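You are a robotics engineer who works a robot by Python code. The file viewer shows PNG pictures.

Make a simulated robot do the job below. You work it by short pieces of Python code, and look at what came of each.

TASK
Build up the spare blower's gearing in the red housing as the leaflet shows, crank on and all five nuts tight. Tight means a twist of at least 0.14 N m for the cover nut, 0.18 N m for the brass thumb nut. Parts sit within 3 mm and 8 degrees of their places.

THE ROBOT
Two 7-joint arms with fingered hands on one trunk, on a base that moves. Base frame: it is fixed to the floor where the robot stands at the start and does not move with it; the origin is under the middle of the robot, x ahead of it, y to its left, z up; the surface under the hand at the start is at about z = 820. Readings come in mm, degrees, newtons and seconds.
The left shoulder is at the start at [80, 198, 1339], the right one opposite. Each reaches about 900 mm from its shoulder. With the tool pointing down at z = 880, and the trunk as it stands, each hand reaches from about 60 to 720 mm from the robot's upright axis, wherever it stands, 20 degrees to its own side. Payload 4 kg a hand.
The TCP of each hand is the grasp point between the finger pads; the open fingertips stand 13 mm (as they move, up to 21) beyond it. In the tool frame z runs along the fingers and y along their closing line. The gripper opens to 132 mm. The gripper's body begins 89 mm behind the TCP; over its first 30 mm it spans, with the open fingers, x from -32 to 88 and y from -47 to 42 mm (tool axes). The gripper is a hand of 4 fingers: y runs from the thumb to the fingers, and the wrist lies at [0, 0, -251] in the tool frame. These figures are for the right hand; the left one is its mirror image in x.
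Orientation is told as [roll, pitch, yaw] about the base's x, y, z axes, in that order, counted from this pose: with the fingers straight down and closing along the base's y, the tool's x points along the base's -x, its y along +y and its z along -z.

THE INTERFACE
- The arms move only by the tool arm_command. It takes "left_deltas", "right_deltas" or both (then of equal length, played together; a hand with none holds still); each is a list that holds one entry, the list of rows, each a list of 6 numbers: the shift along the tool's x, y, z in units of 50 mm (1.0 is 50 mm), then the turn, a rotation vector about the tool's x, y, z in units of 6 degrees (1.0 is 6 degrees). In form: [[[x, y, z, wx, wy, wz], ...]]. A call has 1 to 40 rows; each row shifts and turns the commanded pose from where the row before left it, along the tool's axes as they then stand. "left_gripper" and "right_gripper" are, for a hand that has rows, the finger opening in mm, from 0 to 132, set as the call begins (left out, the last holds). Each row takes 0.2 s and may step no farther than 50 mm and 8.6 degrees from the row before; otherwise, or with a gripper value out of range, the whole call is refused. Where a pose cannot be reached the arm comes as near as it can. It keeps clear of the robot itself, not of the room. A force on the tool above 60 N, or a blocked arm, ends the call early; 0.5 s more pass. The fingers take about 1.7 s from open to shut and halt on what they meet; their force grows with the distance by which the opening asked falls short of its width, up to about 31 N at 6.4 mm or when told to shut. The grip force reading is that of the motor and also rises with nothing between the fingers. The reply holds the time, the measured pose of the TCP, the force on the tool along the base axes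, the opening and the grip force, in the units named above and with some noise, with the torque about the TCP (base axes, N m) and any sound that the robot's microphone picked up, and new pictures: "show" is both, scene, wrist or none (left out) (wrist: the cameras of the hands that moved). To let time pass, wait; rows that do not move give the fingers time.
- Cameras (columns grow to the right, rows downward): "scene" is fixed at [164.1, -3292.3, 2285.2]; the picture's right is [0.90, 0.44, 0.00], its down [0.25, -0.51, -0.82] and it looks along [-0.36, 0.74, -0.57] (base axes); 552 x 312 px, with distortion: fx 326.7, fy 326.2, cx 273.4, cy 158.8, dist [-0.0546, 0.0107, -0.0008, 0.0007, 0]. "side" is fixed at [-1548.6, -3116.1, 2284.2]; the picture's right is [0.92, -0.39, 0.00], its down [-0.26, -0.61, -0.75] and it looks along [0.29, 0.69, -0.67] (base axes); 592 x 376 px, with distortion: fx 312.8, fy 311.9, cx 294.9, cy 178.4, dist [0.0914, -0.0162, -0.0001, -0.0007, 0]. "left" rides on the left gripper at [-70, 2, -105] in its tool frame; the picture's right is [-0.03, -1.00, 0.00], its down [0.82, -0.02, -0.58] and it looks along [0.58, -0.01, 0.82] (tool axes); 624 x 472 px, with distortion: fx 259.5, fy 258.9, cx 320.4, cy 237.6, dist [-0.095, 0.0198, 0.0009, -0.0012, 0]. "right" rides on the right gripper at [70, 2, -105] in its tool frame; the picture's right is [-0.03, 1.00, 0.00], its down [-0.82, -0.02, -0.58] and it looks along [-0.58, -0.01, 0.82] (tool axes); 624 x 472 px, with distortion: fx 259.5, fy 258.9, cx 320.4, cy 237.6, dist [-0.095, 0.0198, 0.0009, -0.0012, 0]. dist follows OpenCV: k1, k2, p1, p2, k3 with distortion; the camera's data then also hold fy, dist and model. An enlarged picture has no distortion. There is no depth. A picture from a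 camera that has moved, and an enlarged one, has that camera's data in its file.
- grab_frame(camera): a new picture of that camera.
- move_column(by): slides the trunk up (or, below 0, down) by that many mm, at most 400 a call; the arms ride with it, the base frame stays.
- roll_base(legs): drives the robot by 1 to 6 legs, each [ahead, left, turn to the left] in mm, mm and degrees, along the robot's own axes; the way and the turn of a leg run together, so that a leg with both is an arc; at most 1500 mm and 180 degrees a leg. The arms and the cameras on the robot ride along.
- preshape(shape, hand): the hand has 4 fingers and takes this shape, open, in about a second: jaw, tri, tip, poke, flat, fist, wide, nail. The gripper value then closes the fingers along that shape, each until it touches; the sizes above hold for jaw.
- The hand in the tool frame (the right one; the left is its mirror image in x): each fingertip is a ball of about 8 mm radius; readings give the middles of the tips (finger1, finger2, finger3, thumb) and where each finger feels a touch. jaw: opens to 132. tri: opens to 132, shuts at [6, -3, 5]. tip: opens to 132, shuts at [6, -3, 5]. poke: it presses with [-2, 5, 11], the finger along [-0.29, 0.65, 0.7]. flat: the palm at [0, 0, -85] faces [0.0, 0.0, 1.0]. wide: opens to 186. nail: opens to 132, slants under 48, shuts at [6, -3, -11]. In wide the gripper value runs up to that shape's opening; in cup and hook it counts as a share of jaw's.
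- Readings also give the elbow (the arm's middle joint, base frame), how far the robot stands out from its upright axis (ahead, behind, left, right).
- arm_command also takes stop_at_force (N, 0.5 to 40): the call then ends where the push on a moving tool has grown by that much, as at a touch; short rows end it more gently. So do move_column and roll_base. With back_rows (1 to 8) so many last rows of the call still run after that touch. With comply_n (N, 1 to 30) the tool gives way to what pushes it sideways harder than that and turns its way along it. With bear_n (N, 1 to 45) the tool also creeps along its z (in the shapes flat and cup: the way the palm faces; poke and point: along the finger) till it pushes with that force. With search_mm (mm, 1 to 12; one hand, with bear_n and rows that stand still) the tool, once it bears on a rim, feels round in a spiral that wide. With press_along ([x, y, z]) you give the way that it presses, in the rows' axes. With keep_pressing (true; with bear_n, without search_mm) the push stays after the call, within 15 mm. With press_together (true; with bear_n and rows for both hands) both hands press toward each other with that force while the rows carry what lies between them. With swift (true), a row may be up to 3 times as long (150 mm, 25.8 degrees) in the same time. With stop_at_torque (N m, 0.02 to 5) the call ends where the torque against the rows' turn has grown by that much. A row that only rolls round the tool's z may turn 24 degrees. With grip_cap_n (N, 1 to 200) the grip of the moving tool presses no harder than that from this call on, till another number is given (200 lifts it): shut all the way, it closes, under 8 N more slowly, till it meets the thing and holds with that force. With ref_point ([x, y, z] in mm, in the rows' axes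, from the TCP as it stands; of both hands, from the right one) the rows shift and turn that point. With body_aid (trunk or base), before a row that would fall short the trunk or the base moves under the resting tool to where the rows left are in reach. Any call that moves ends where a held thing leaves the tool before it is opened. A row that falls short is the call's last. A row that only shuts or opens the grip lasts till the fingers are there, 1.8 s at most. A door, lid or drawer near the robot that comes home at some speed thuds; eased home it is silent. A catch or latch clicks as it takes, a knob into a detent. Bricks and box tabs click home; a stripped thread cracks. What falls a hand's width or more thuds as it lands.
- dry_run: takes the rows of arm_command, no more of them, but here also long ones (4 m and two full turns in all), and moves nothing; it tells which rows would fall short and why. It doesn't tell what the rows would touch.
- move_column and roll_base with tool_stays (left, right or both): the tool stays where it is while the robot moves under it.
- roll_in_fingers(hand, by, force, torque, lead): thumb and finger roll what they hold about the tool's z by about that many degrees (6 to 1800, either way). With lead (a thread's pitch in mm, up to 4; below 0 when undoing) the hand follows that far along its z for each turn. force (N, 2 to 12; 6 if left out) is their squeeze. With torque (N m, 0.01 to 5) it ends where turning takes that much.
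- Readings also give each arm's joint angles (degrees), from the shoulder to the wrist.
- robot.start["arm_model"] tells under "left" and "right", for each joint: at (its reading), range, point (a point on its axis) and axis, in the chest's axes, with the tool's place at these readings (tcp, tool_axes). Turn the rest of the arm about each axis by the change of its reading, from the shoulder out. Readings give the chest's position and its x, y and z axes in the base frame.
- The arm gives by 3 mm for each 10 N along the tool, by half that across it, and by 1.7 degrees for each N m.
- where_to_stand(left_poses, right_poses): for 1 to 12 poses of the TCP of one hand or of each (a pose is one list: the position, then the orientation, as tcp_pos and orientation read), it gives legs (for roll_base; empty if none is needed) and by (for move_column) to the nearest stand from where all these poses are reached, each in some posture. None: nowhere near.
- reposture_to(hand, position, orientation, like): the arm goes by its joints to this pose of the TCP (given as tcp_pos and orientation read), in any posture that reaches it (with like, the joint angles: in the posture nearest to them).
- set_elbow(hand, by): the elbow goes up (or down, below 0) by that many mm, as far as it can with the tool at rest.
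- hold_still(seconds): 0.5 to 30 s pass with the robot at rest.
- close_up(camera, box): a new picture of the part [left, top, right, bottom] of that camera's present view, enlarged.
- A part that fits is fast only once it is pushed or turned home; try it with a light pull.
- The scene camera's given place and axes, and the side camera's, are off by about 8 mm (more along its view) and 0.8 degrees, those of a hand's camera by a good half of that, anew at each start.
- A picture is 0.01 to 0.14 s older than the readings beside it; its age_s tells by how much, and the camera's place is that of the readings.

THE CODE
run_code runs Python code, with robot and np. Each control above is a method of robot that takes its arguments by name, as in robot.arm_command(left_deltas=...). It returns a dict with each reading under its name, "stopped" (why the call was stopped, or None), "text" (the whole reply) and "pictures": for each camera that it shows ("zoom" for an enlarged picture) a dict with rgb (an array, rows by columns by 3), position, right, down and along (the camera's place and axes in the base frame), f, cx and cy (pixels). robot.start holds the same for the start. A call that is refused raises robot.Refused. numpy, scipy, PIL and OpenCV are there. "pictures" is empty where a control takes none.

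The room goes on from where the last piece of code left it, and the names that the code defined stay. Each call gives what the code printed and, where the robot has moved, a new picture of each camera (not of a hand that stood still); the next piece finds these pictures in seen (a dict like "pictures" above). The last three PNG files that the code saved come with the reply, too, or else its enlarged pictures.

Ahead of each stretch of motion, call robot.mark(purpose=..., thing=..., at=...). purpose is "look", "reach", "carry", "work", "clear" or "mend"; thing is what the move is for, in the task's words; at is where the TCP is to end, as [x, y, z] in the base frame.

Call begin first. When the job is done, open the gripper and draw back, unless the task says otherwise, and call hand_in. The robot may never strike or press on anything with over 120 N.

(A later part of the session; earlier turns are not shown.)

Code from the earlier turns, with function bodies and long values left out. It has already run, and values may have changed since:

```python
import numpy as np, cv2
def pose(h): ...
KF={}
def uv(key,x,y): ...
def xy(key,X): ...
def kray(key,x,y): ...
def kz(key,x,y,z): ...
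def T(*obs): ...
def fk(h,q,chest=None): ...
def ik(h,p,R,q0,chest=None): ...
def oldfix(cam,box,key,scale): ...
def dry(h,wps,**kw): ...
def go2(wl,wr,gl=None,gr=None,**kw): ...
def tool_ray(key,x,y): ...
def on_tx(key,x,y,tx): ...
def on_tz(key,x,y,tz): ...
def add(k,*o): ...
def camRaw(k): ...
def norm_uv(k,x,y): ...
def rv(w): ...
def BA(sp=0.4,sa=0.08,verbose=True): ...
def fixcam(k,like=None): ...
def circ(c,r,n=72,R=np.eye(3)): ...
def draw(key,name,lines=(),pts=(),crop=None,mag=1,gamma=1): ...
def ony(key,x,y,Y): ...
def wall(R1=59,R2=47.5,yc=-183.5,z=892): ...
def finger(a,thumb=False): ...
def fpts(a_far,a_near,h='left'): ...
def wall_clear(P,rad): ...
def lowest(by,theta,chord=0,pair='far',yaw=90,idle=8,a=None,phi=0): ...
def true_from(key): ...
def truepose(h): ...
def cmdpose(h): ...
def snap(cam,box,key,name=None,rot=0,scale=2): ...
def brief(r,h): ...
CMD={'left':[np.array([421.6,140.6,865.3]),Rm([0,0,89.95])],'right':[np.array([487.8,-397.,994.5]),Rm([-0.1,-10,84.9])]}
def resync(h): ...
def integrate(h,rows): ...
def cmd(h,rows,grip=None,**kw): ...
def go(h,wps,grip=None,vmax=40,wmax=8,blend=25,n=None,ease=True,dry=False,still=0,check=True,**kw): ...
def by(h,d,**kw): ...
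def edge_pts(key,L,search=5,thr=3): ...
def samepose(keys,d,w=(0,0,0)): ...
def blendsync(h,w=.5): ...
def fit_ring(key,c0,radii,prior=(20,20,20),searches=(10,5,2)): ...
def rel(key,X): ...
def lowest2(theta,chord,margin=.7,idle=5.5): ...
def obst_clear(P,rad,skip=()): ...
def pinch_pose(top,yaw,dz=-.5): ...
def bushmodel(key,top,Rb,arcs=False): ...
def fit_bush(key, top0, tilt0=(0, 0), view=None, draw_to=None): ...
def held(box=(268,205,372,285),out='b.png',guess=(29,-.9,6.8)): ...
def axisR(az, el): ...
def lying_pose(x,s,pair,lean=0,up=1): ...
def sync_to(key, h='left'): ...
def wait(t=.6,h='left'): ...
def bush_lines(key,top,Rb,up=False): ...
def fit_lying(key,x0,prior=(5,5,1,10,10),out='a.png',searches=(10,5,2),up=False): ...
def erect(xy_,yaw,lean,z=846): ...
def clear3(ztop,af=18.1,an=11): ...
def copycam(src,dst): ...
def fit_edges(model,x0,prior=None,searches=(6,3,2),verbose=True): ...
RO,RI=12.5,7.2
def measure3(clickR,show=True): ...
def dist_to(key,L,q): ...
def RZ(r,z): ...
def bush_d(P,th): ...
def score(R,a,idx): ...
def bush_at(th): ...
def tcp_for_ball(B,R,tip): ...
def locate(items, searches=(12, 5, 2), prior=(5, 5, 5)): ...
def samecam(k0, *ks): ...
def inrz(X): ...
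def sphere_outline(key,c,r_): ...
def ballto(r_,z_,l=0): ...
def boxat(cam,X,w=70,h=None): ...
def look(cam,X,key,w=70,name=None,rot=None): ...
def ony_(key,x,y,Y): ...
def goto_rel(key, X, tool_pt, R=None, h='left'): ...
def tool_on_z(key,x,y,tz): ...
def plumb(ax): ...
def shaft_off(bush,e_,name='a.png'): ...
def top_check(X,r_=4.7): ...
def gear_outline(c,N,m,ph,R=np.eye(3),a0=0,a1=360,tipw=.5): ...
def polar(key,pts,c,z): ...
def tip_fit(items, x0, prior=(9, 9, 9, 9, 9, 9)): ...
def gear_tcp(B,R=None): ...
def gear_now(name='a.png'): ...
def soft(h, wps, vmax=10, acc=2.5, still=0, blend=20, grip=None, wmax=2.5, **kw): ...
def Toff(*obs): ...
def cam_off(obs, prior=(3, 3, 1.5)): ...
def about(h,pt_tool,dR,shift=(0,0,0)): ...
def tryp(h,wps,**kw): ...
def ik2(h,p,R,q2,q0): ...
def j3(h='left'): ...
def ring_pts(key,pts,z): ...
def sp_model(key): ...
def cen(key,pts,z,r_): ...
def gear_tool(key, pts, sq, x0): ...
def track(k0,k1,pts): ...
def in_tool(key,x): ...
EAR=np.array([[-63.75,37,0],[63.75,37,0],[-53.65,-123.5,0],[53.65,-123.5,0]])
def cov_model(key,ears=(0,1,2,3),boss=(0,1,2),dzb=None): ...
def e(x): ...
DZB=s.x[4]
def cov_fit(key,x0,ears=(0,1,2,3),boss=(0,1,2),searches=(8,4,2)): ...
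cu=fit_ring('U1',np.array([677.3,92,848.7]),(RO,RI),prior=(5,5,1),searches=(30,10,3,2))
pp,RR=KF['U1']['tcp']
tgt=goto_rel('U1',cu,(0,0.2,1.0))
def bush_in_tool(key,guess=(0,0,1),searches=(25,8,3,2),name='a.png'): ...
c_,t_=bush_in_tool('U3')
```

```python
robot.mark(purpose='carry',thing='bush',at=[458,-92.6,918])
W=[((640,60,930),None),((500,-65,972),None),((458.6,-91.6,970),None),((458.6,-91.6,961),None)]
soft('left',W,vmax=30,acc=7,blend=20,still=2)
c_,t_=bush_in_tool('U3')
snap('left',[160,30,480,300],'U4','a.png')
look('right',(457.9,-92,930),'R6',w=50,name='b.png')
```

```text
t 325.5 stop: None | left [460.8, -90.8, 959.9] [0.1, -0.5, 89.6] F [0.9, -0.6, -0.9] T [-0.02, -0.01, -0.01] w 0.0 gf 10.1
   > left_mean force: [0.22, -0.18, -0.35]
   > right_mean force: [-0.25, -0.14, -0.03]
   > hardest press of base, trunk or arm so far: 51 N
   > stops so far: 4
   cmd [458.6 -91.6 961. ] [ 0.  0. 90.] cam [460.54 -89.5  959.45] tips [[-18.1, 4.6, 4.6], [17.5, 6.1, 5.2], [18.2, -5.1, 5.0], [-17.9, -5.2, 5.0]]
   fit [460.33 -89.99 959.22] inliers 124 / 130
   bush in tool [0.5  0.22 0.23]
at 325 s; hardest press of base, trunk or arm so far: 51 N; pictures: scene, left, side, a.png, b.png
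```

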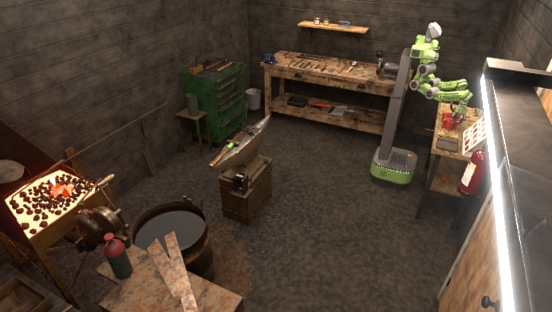

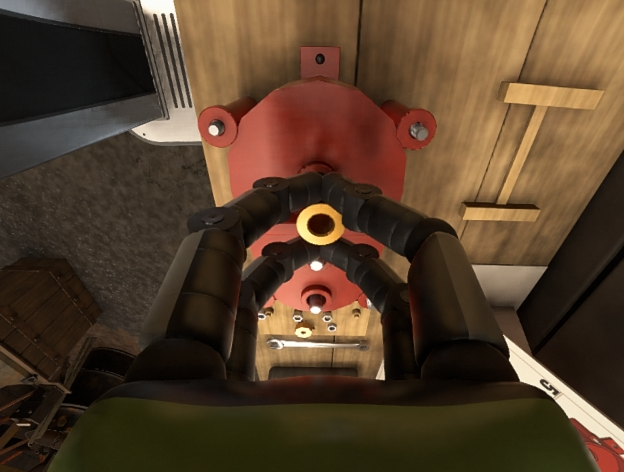

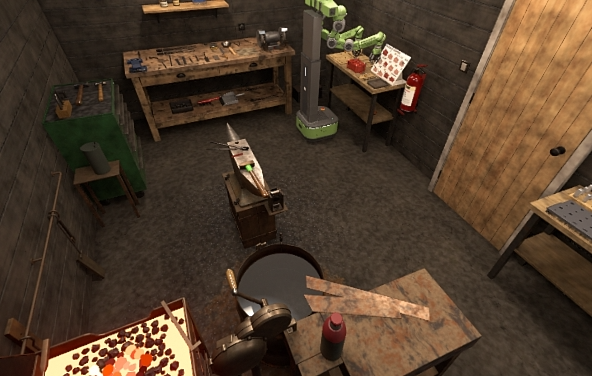

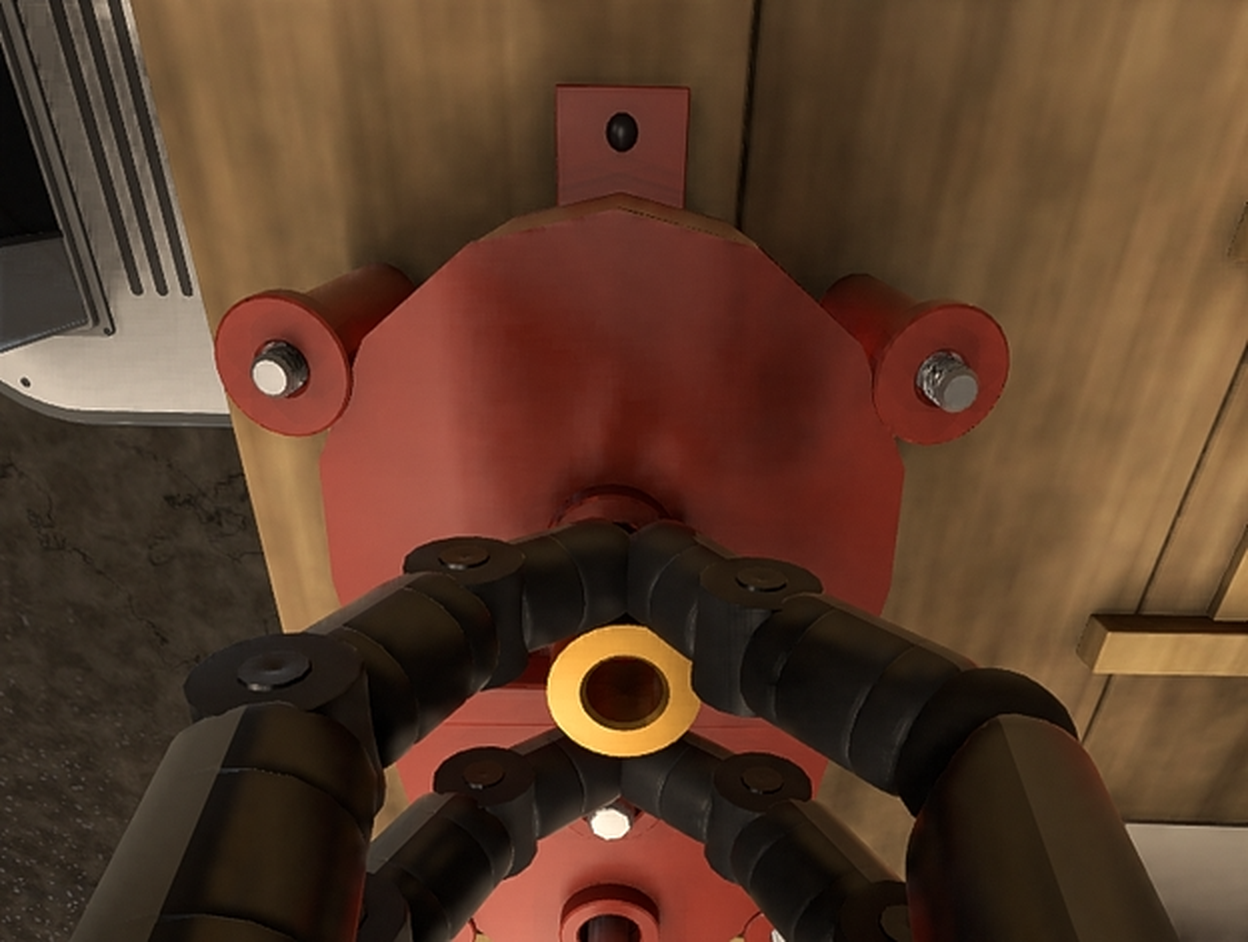

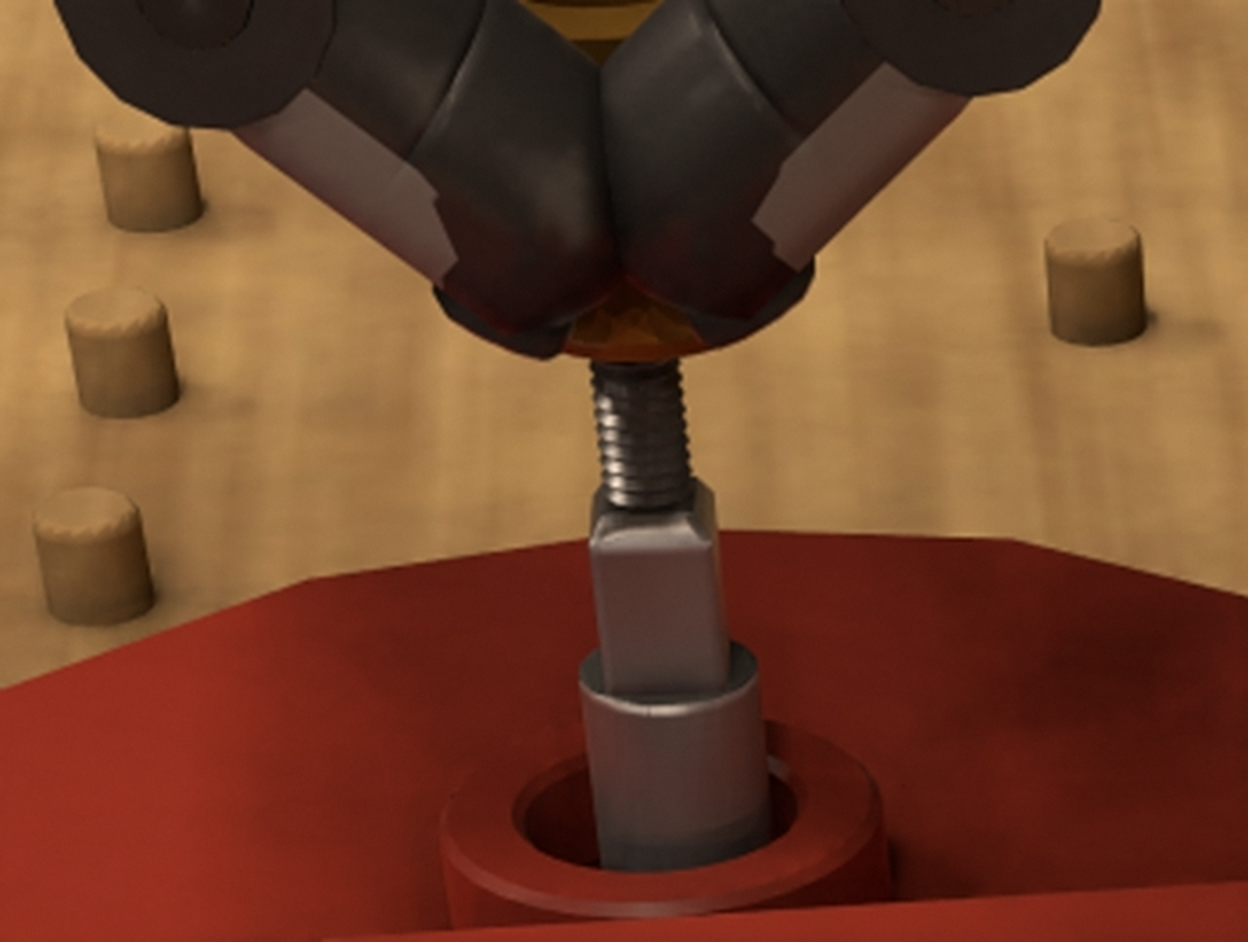

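```python
def ear_anchor(key,ears=(0,1),x0=None,name=None):
    x0=np.array([458.3,-92.7,900.7,0,0,0.15]) if x0 is None else x0
    def m(x):
        Rg=rv([0,0,x[5]]);return [(key,circ(x[:3]+Rg@EAR[i],12.55)) for i in ears]
    x=fit_edges(m,x0,(5,5,2,.01,.01,.5),(12,5,2))
    if name: draw(key,name,[L for k,L in m(x)])
    return x
xa=ear_anchor('U4',name='a.png');pp,RR=KF['U4']['tcp']
a=kz('U4',269,378,909.4);b=kz('U4',960,392,909.4);print('studs',a,b,(a+b)/2)
print('bush bottom',pp+RR@(t_+[0,0,20.5]),'boss',xa[:2])
print('rc: bush',ony_('R6',632,345,-92-8),'thread',ony_('R6',636,375,-92),'journal',ony_('R6',668,675,-92.3),'boss',ony_('R6',660,812,-92.7))
```

```text
fit [457.62 -91.5  900.29   0.     0.     0.29] inliers 96 / 135
studs [394.65 -54.44 909.4 ] [521.86 -54.61 909.4 ] [458.25 -54.52 909.4 ]
bush bottom [460.25 -89.83 938.72] boss [457.62 -91.5 ]
rc: bush [ 460.73 -100.    940.78] thread [460.41 -92.   935.77] journal [460.22 -92.3  916.16] boss [458.63 -92.7  906.94]
at 325 s; hardest press of base, trunk or arm so far: 51 N; pictures: a.png
```

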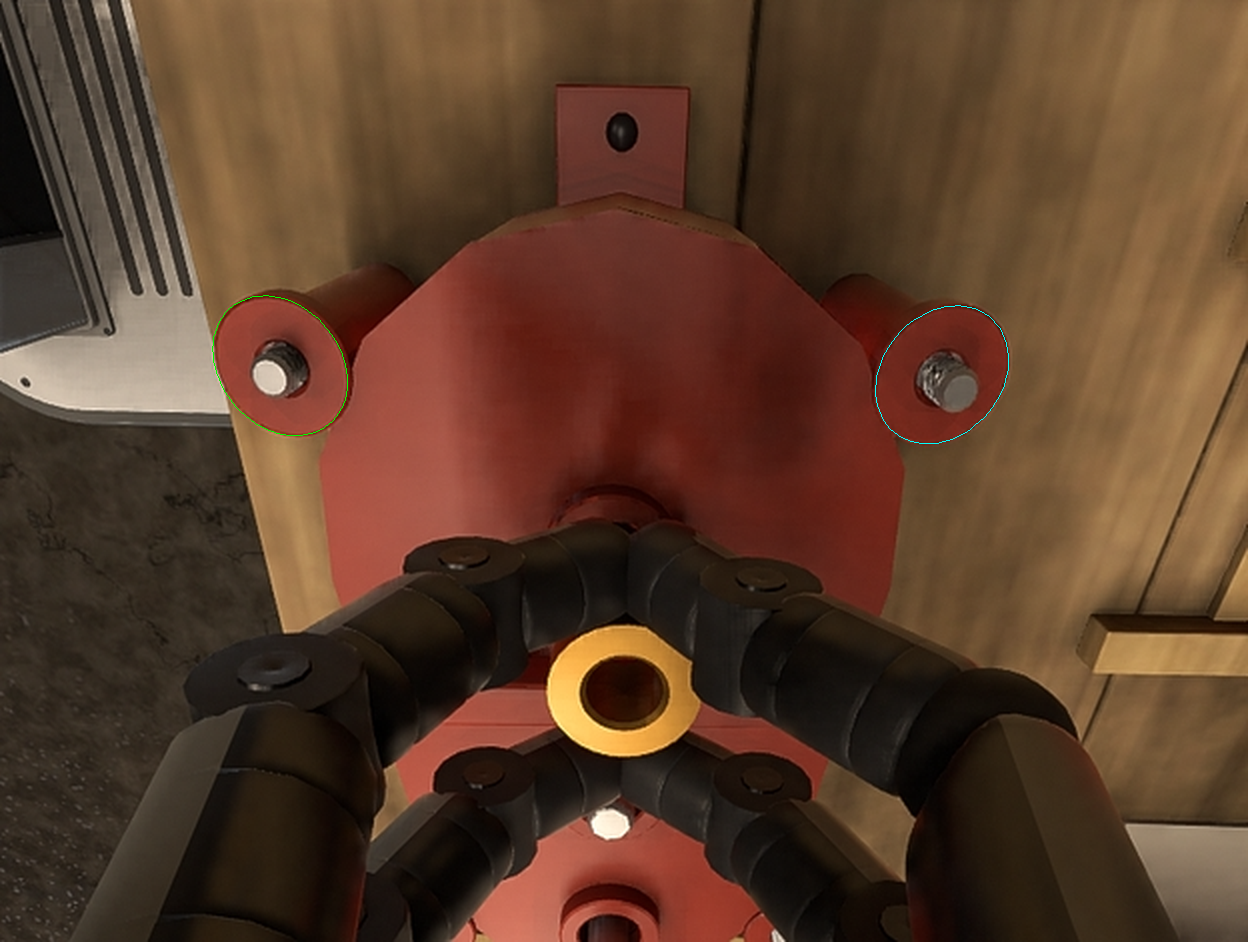

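```python
p0=CMD['left'][0].copy()
go('left',[(p0+[-1.1,-1.2,-5],None),(p0+[-1.1,-1.2,-21],None)],vmax=6,blend=2,stop_at_force=3)
c_,t_=bush_in_tool('U3')
snap('left',[160,30,480,300],'U4');xa=ear_anchor('U4');pp,RR=KF['U4']['tcp']
print('bush bottom',pp+RR@(t_+[0,0,20.5]),'boss',xa[:2])
look('right',(457.9,-92,918),'R6',w=50,name='b.png')
```

```text
t 327.0 stop: None | left [459.2, -93.0, 939.8] [0.1, -0.5, 89.6] F [0.4, -0.5, -0.1] T [-0.03, -0.02, 0.01] w 0.0 gf 10.0
   > hardest press of base, trunk or arm so far: 51 N
   > stops so far: 4
   cmd [457.5 -92.8 940. ] [ 0.  0. 90.] cam [460.62 -90.53 938.54] tips [[-18.1, 4.6, 4.6], [17.5, 6.1, 5.2], [18.2, -5.1, 5.0], [-17.9, -5.2, 5.0]]
   fit [460.39 -91.04 938.32] inliers 127 / 133
   bush in tool [0.51 0.23 0.22]
   fit [458.69 -91.19 900.12   0.     0.     0.24] inliers 92 / 133
bush bottom [460.35 -90.84 917.82] boss [458.69 -91.19]
at 327 s; hardest press of base, trunk or arm so far: 51 N; pictures: scene, left, side, a.png, b.png
```

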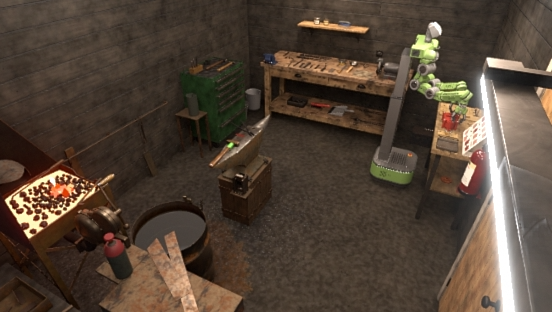

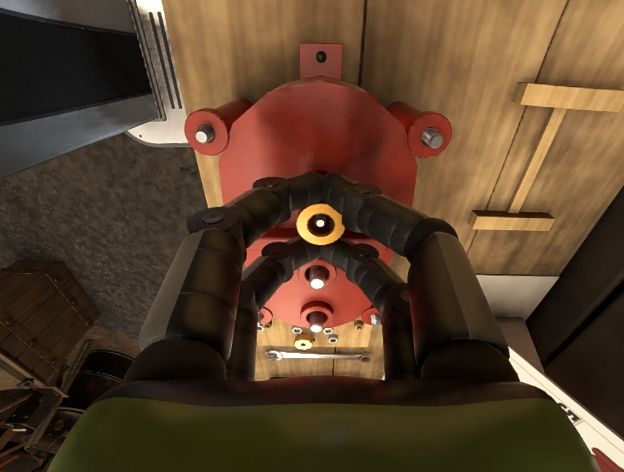

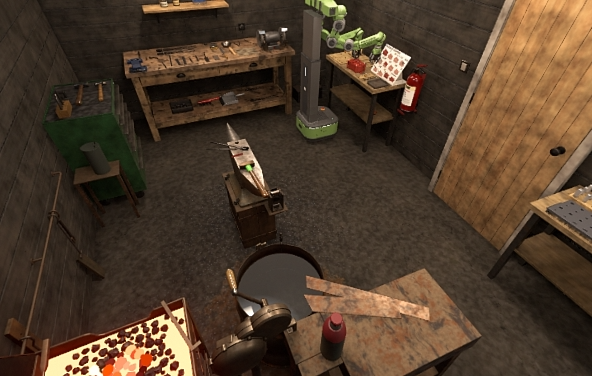

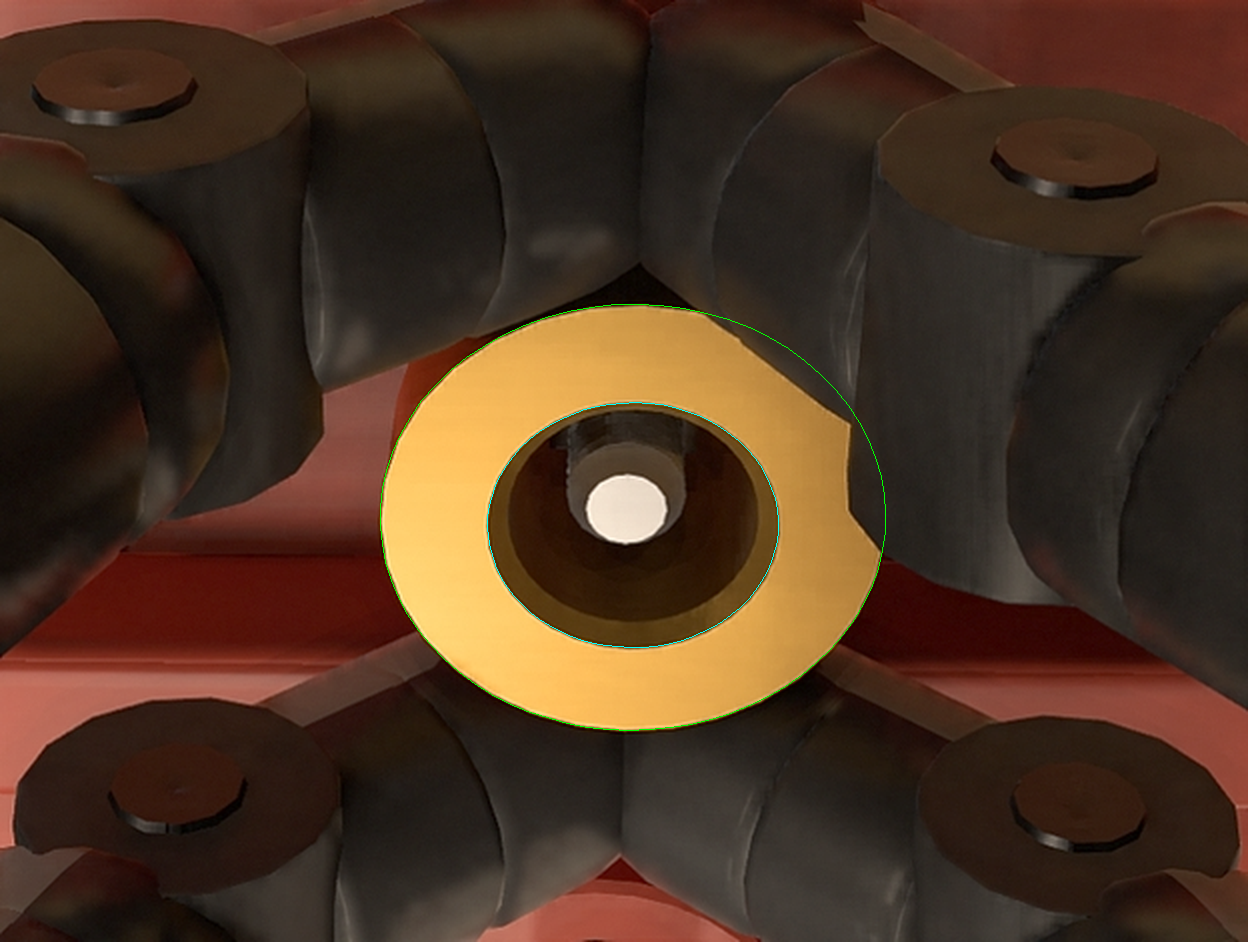

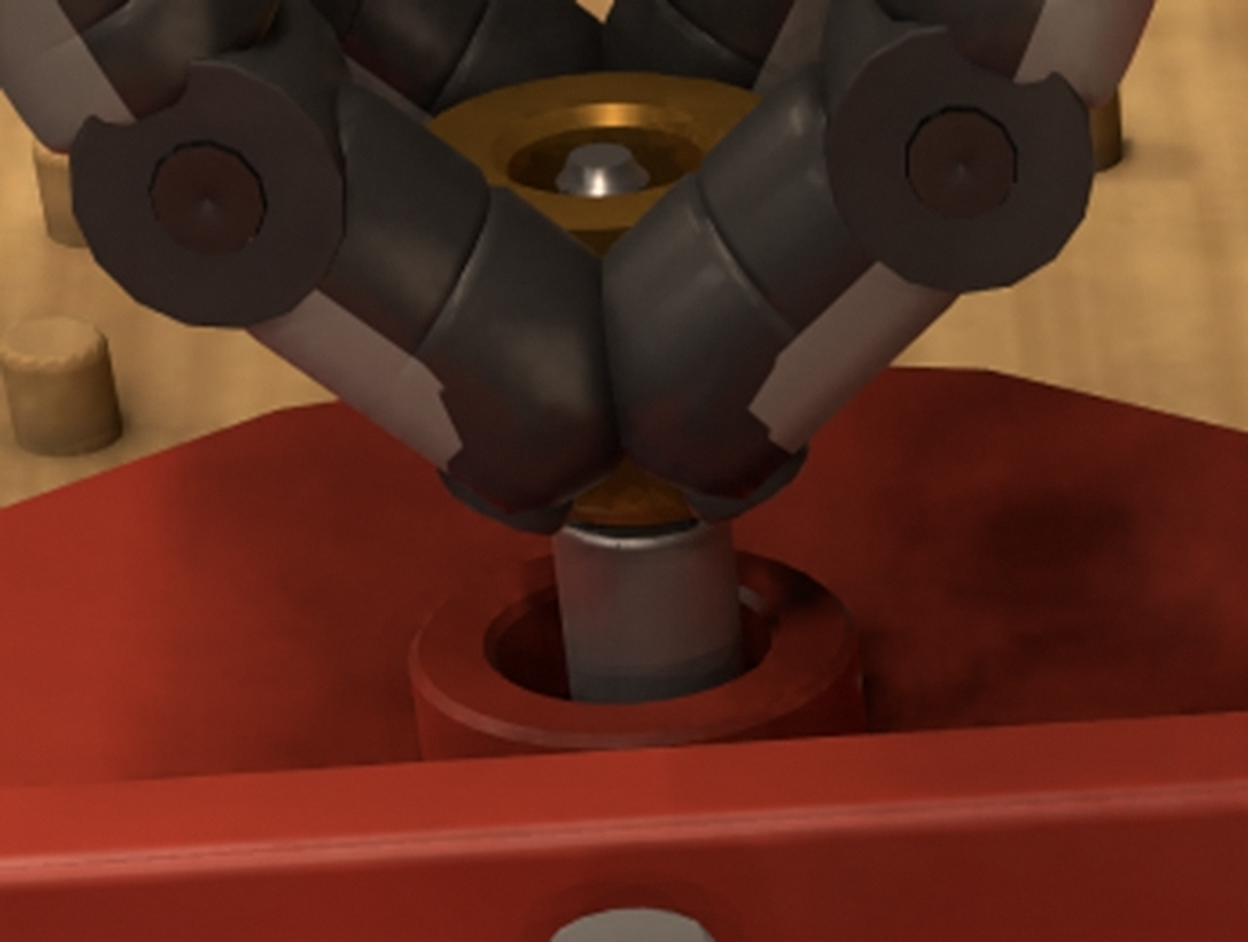

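```python
p0=CMD['left'][0].copy()
go('left',[(p0+[-.2,0,-4.5],None),(p0+[-1.8,-.3,-8],None),(p0+[-1.8,-.3,-10],None)],vmax=3,blend=1,stop_at_force=3)
def bush_state(i=0,name='b.png'):
    global c_,t_
    c_,t_=bush_in_tool('U3',t_,searches=(12,5,2))
    snap('left',[100,10,540,345],'U4');xa=ear_anchor('U4');pp,RR=KF['U4']['tcp']
    B=xa[:3]+rv([0,0,xa[5]])@np.array([0,(0,-65,-117.5)[i],DZB]);bb=pp+RR@(t_+[0,0,20.5])
    print('   bush bottom',bb,'boss',B,'boss-bush',B-bb)
    look('right',(457.9,(-92,-157,-210)[i],915),'R6',w=50+10*i,name=name);return B-bb
d=bush_state(0)
```

```text
t 328.3 stop: None | left [457.6, -91.9, 928.9] [0.1, -0.5, 89.6] F [0.3, 0.6, -1.0] T [-0.05, -0.03, -0.02] w 0.0 gf 9.8
   > hardest press of base, trunk or arm so far: 51 N
   > stops so far: 4
   cmd [455.7 -93.1 930. ] [ 0.  0. 90.] cam [457.4  -91.8  927.45] tips [[-18.1, 4.6, 4.6], [17.5, 6.1, 5.2], [18.2, -5.1, 5.0], [-17.9, -5.2, 5.0]]
   fit [456.99 -91.72 927.94] inliers 38 / 80
   bush in tool [-0.08  0.41 -0.49]
   fit [458.08 -92.75 899.3    0.     0.     0.3 ] inliers 104 / 137
   bush bottom [456.94 -91.55 907.44] boss [458.08 -92.75 905.47] boss-bush [ 1.14 -1.19 -1.97]
at 328 s; hardest press of base, trunk or arm so far: 51 N; pictures: scene, left, side, a.png, b.png
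```

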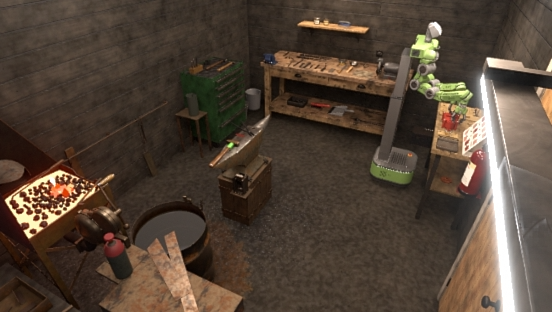

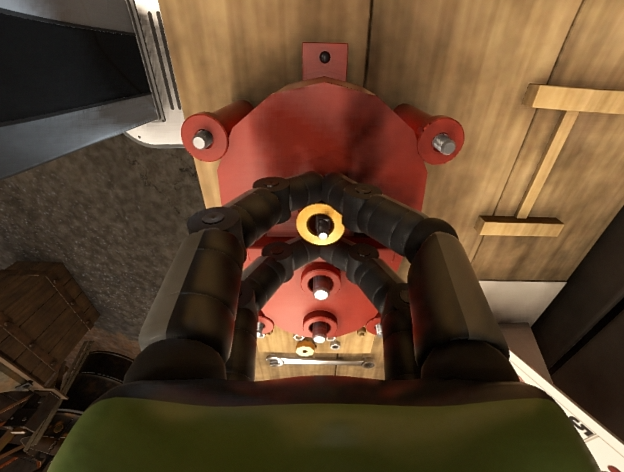

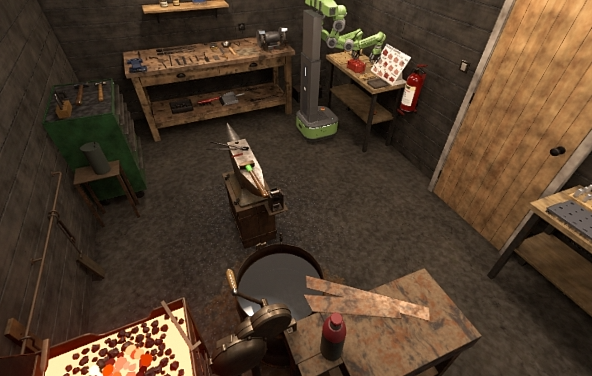

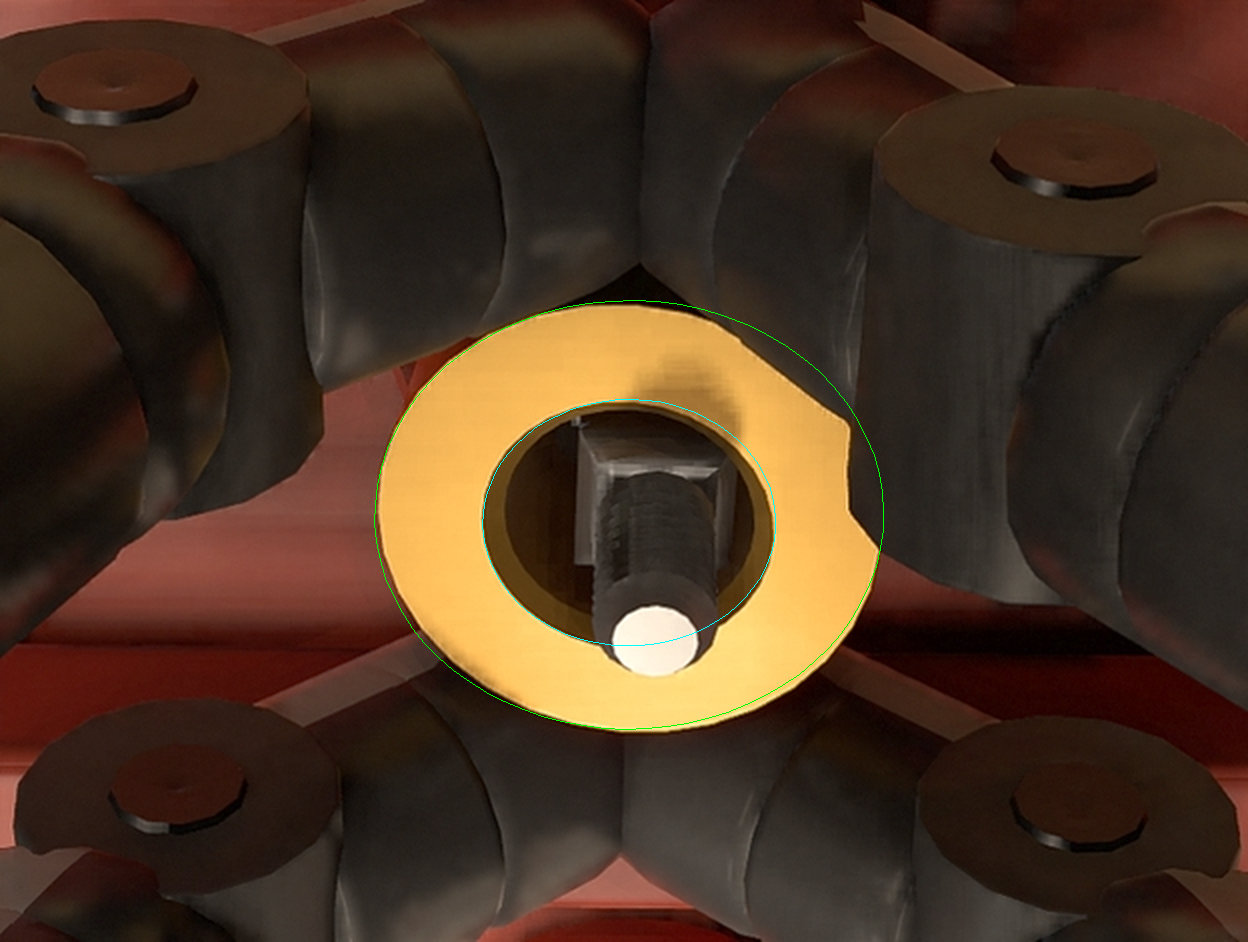

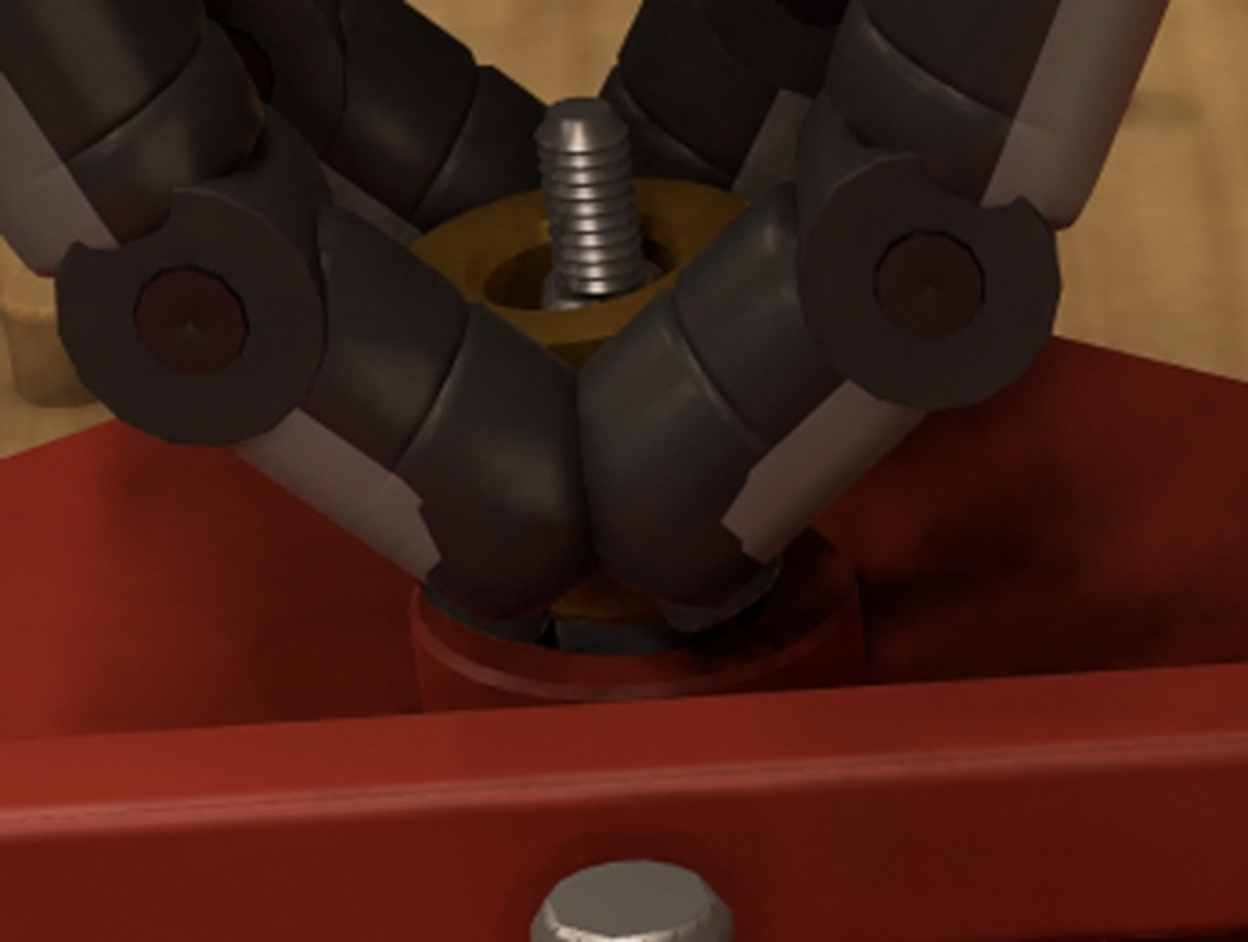

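```python
p0=CMD['left'][0].copy()
go('left',[(p0+[1.1,-.9,-1.5],None),(p0+[1.1,-.9,-11.5],None)],vmax=2.5,blend=1,stop_at_force=3)
d=bush_state(0)
```

```text
t 330.1 stop: stopped in row 6 (left hand): the force on the tool changed by as much as was asked; the commanded pose now lies on the row's line, as far along as the tool got | left [457.3, -93.2, 921.7] [0.1, -0.5, 89.6] F [0.4, 1.5, 0.6] T [0.07, 0.04, 0.03] w 0.0 gf 7.4
   > hardest press of base, trunk or arm so far: 51 N
   > stops so far: 4
   > stopped in row 6 (left hand): the force on the tool changed by as much as was asked; the commanded pose now lies on the row's line, as far along as the tool got
   resynced
   cmd [457.58 -92.66 921.5 ] [ 0.1 -0.5 89.6] cam [458.23 -91.41 921.03] tips [[-18.1, 4.6, 4.6], [17.5, 6.1, 5.2], [18.2, -5.1, 5.0], [-19.2, -6.5, 5.5]]
   fit [458.2  -92.23 919.88] inliers 81 / 111
   bush in tool [0.82 0.02 1.14]
   fit [458.22 -91.01 899.98  -0.     0.     0.4 ] inliers 102 / 136
   bush bottom [458.14 -92.03 899.38] boss [458.22 -91.01 906.14] boss-bush [0.07 1.02 6.77]
at 330 s; hardest press of base, trunk or arm so far: 51 N; pictures: scene, left, side, a.png, b.png
```

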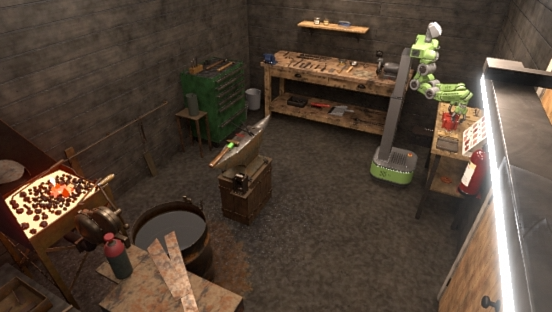

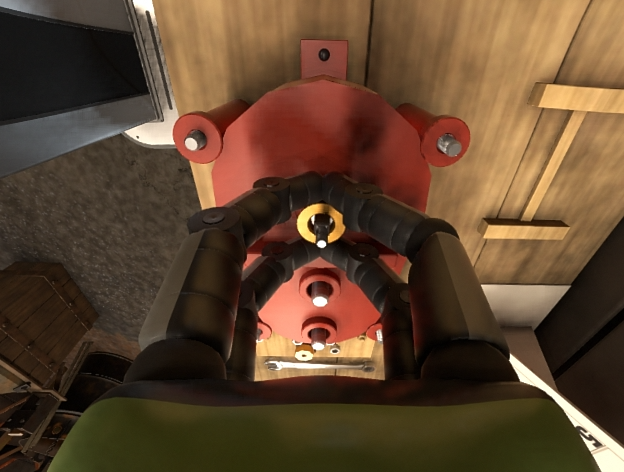

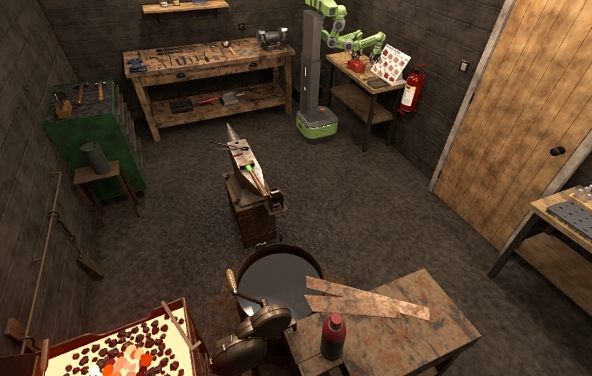

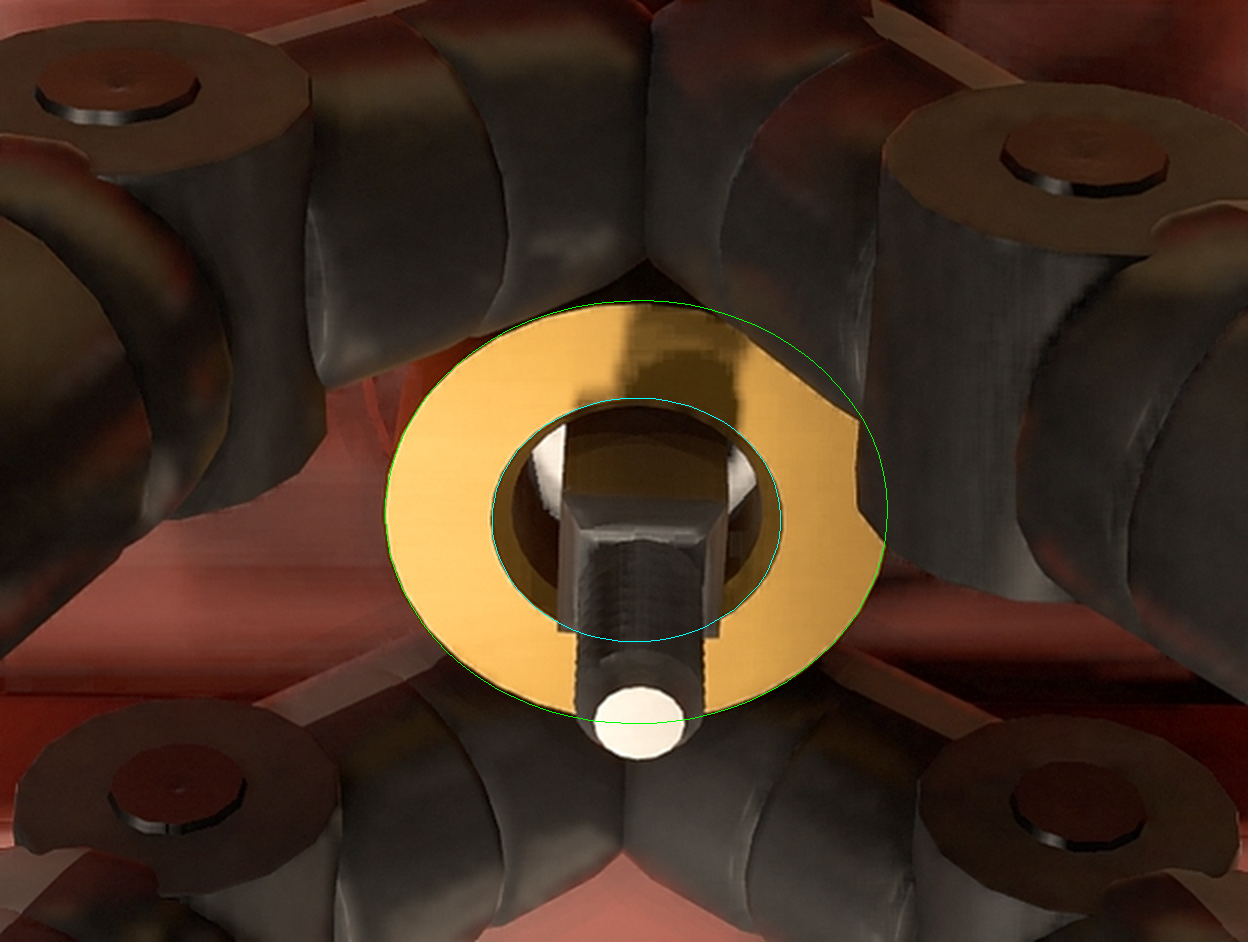

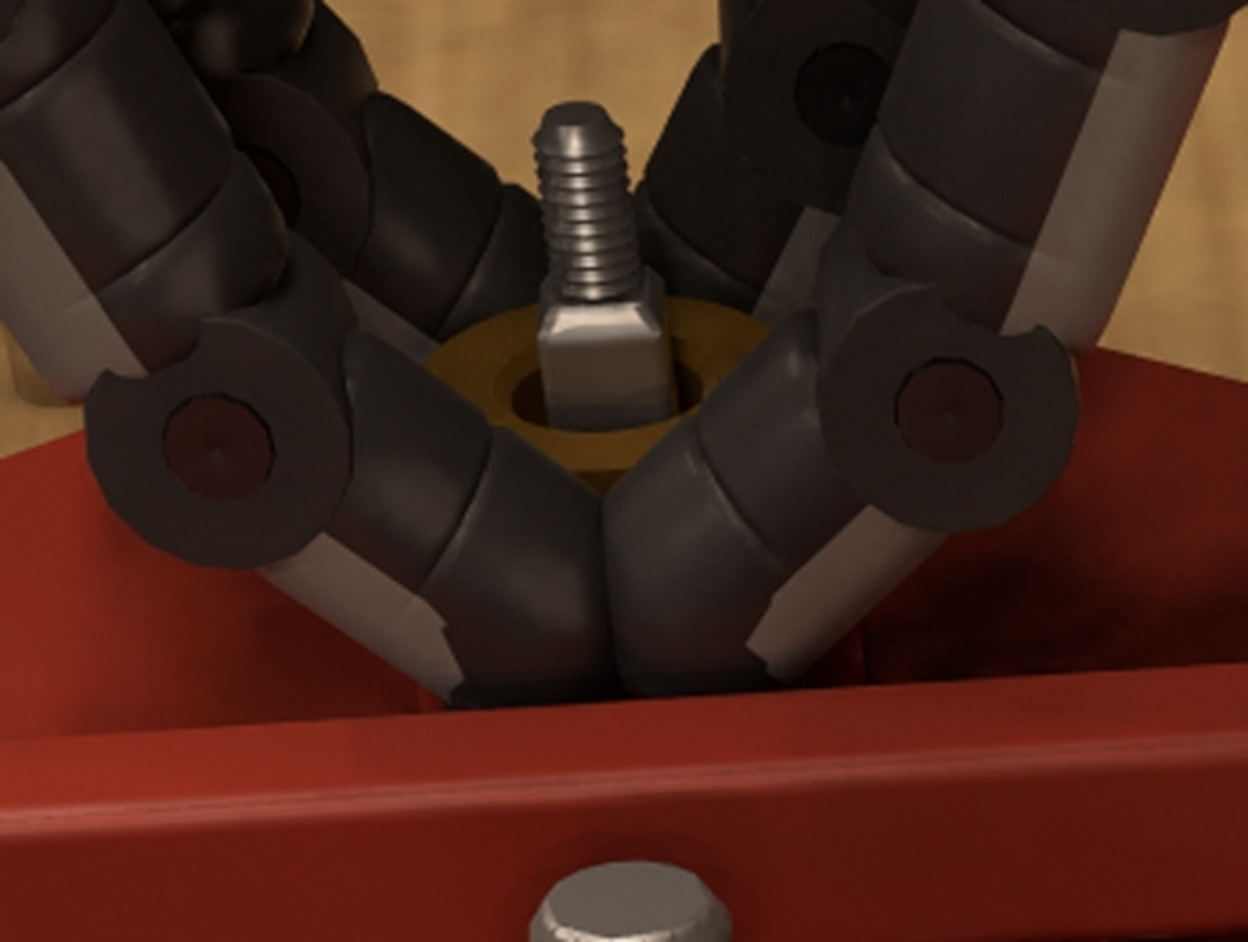

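```python
robot.mark(purpose='clear',thing='bush',at=[457.6,-92.6,958])
cmd('left',[[0,0,-1./50,0,0,0],[0.]*6,[0.]*6],grip=9)
c_,t2=bush_in_tool('U3',(0,0,7),searches=(30,10,4,2))
look('right',(457.9,-92,918),'R6',w=50,name='b.png')
```

```text
t 331.0 stop: None | left [458.0, -94.1, 922.7] [0.1, -0.5, 89.6] F [0.5, -0.3, -0.1] T [0.0, 0.01, 0.01] w 9.9 gf 0.0
   > left_mean force: [0.11, 0.45, -0.26]
   > right_mean force: [0.04, -0.02, -0.34]
   > hardest press of base, trunk or arm so far: 51 N
   > stops so far: 4
   cmd [457.58 -92.67 922.5 ] [ 0.1 -0.5 89.6] cam [459.22 -93.1  922.22] tips [[-18.1, 13.4, 4.6], [19.1, 12.4, 4.8], [18.0, -12.4, 5.1], [-18.4, -12.3, 3.9]]
   fit [458.57 -92.52 914.63] inliers 117 / 134
   bush in tool [-0.5   0.64  7.6 ]
at 331 s; hardest press of base, trunk or arm so far: 51 N; pictures: scene, left, side, a.png, b.png
```

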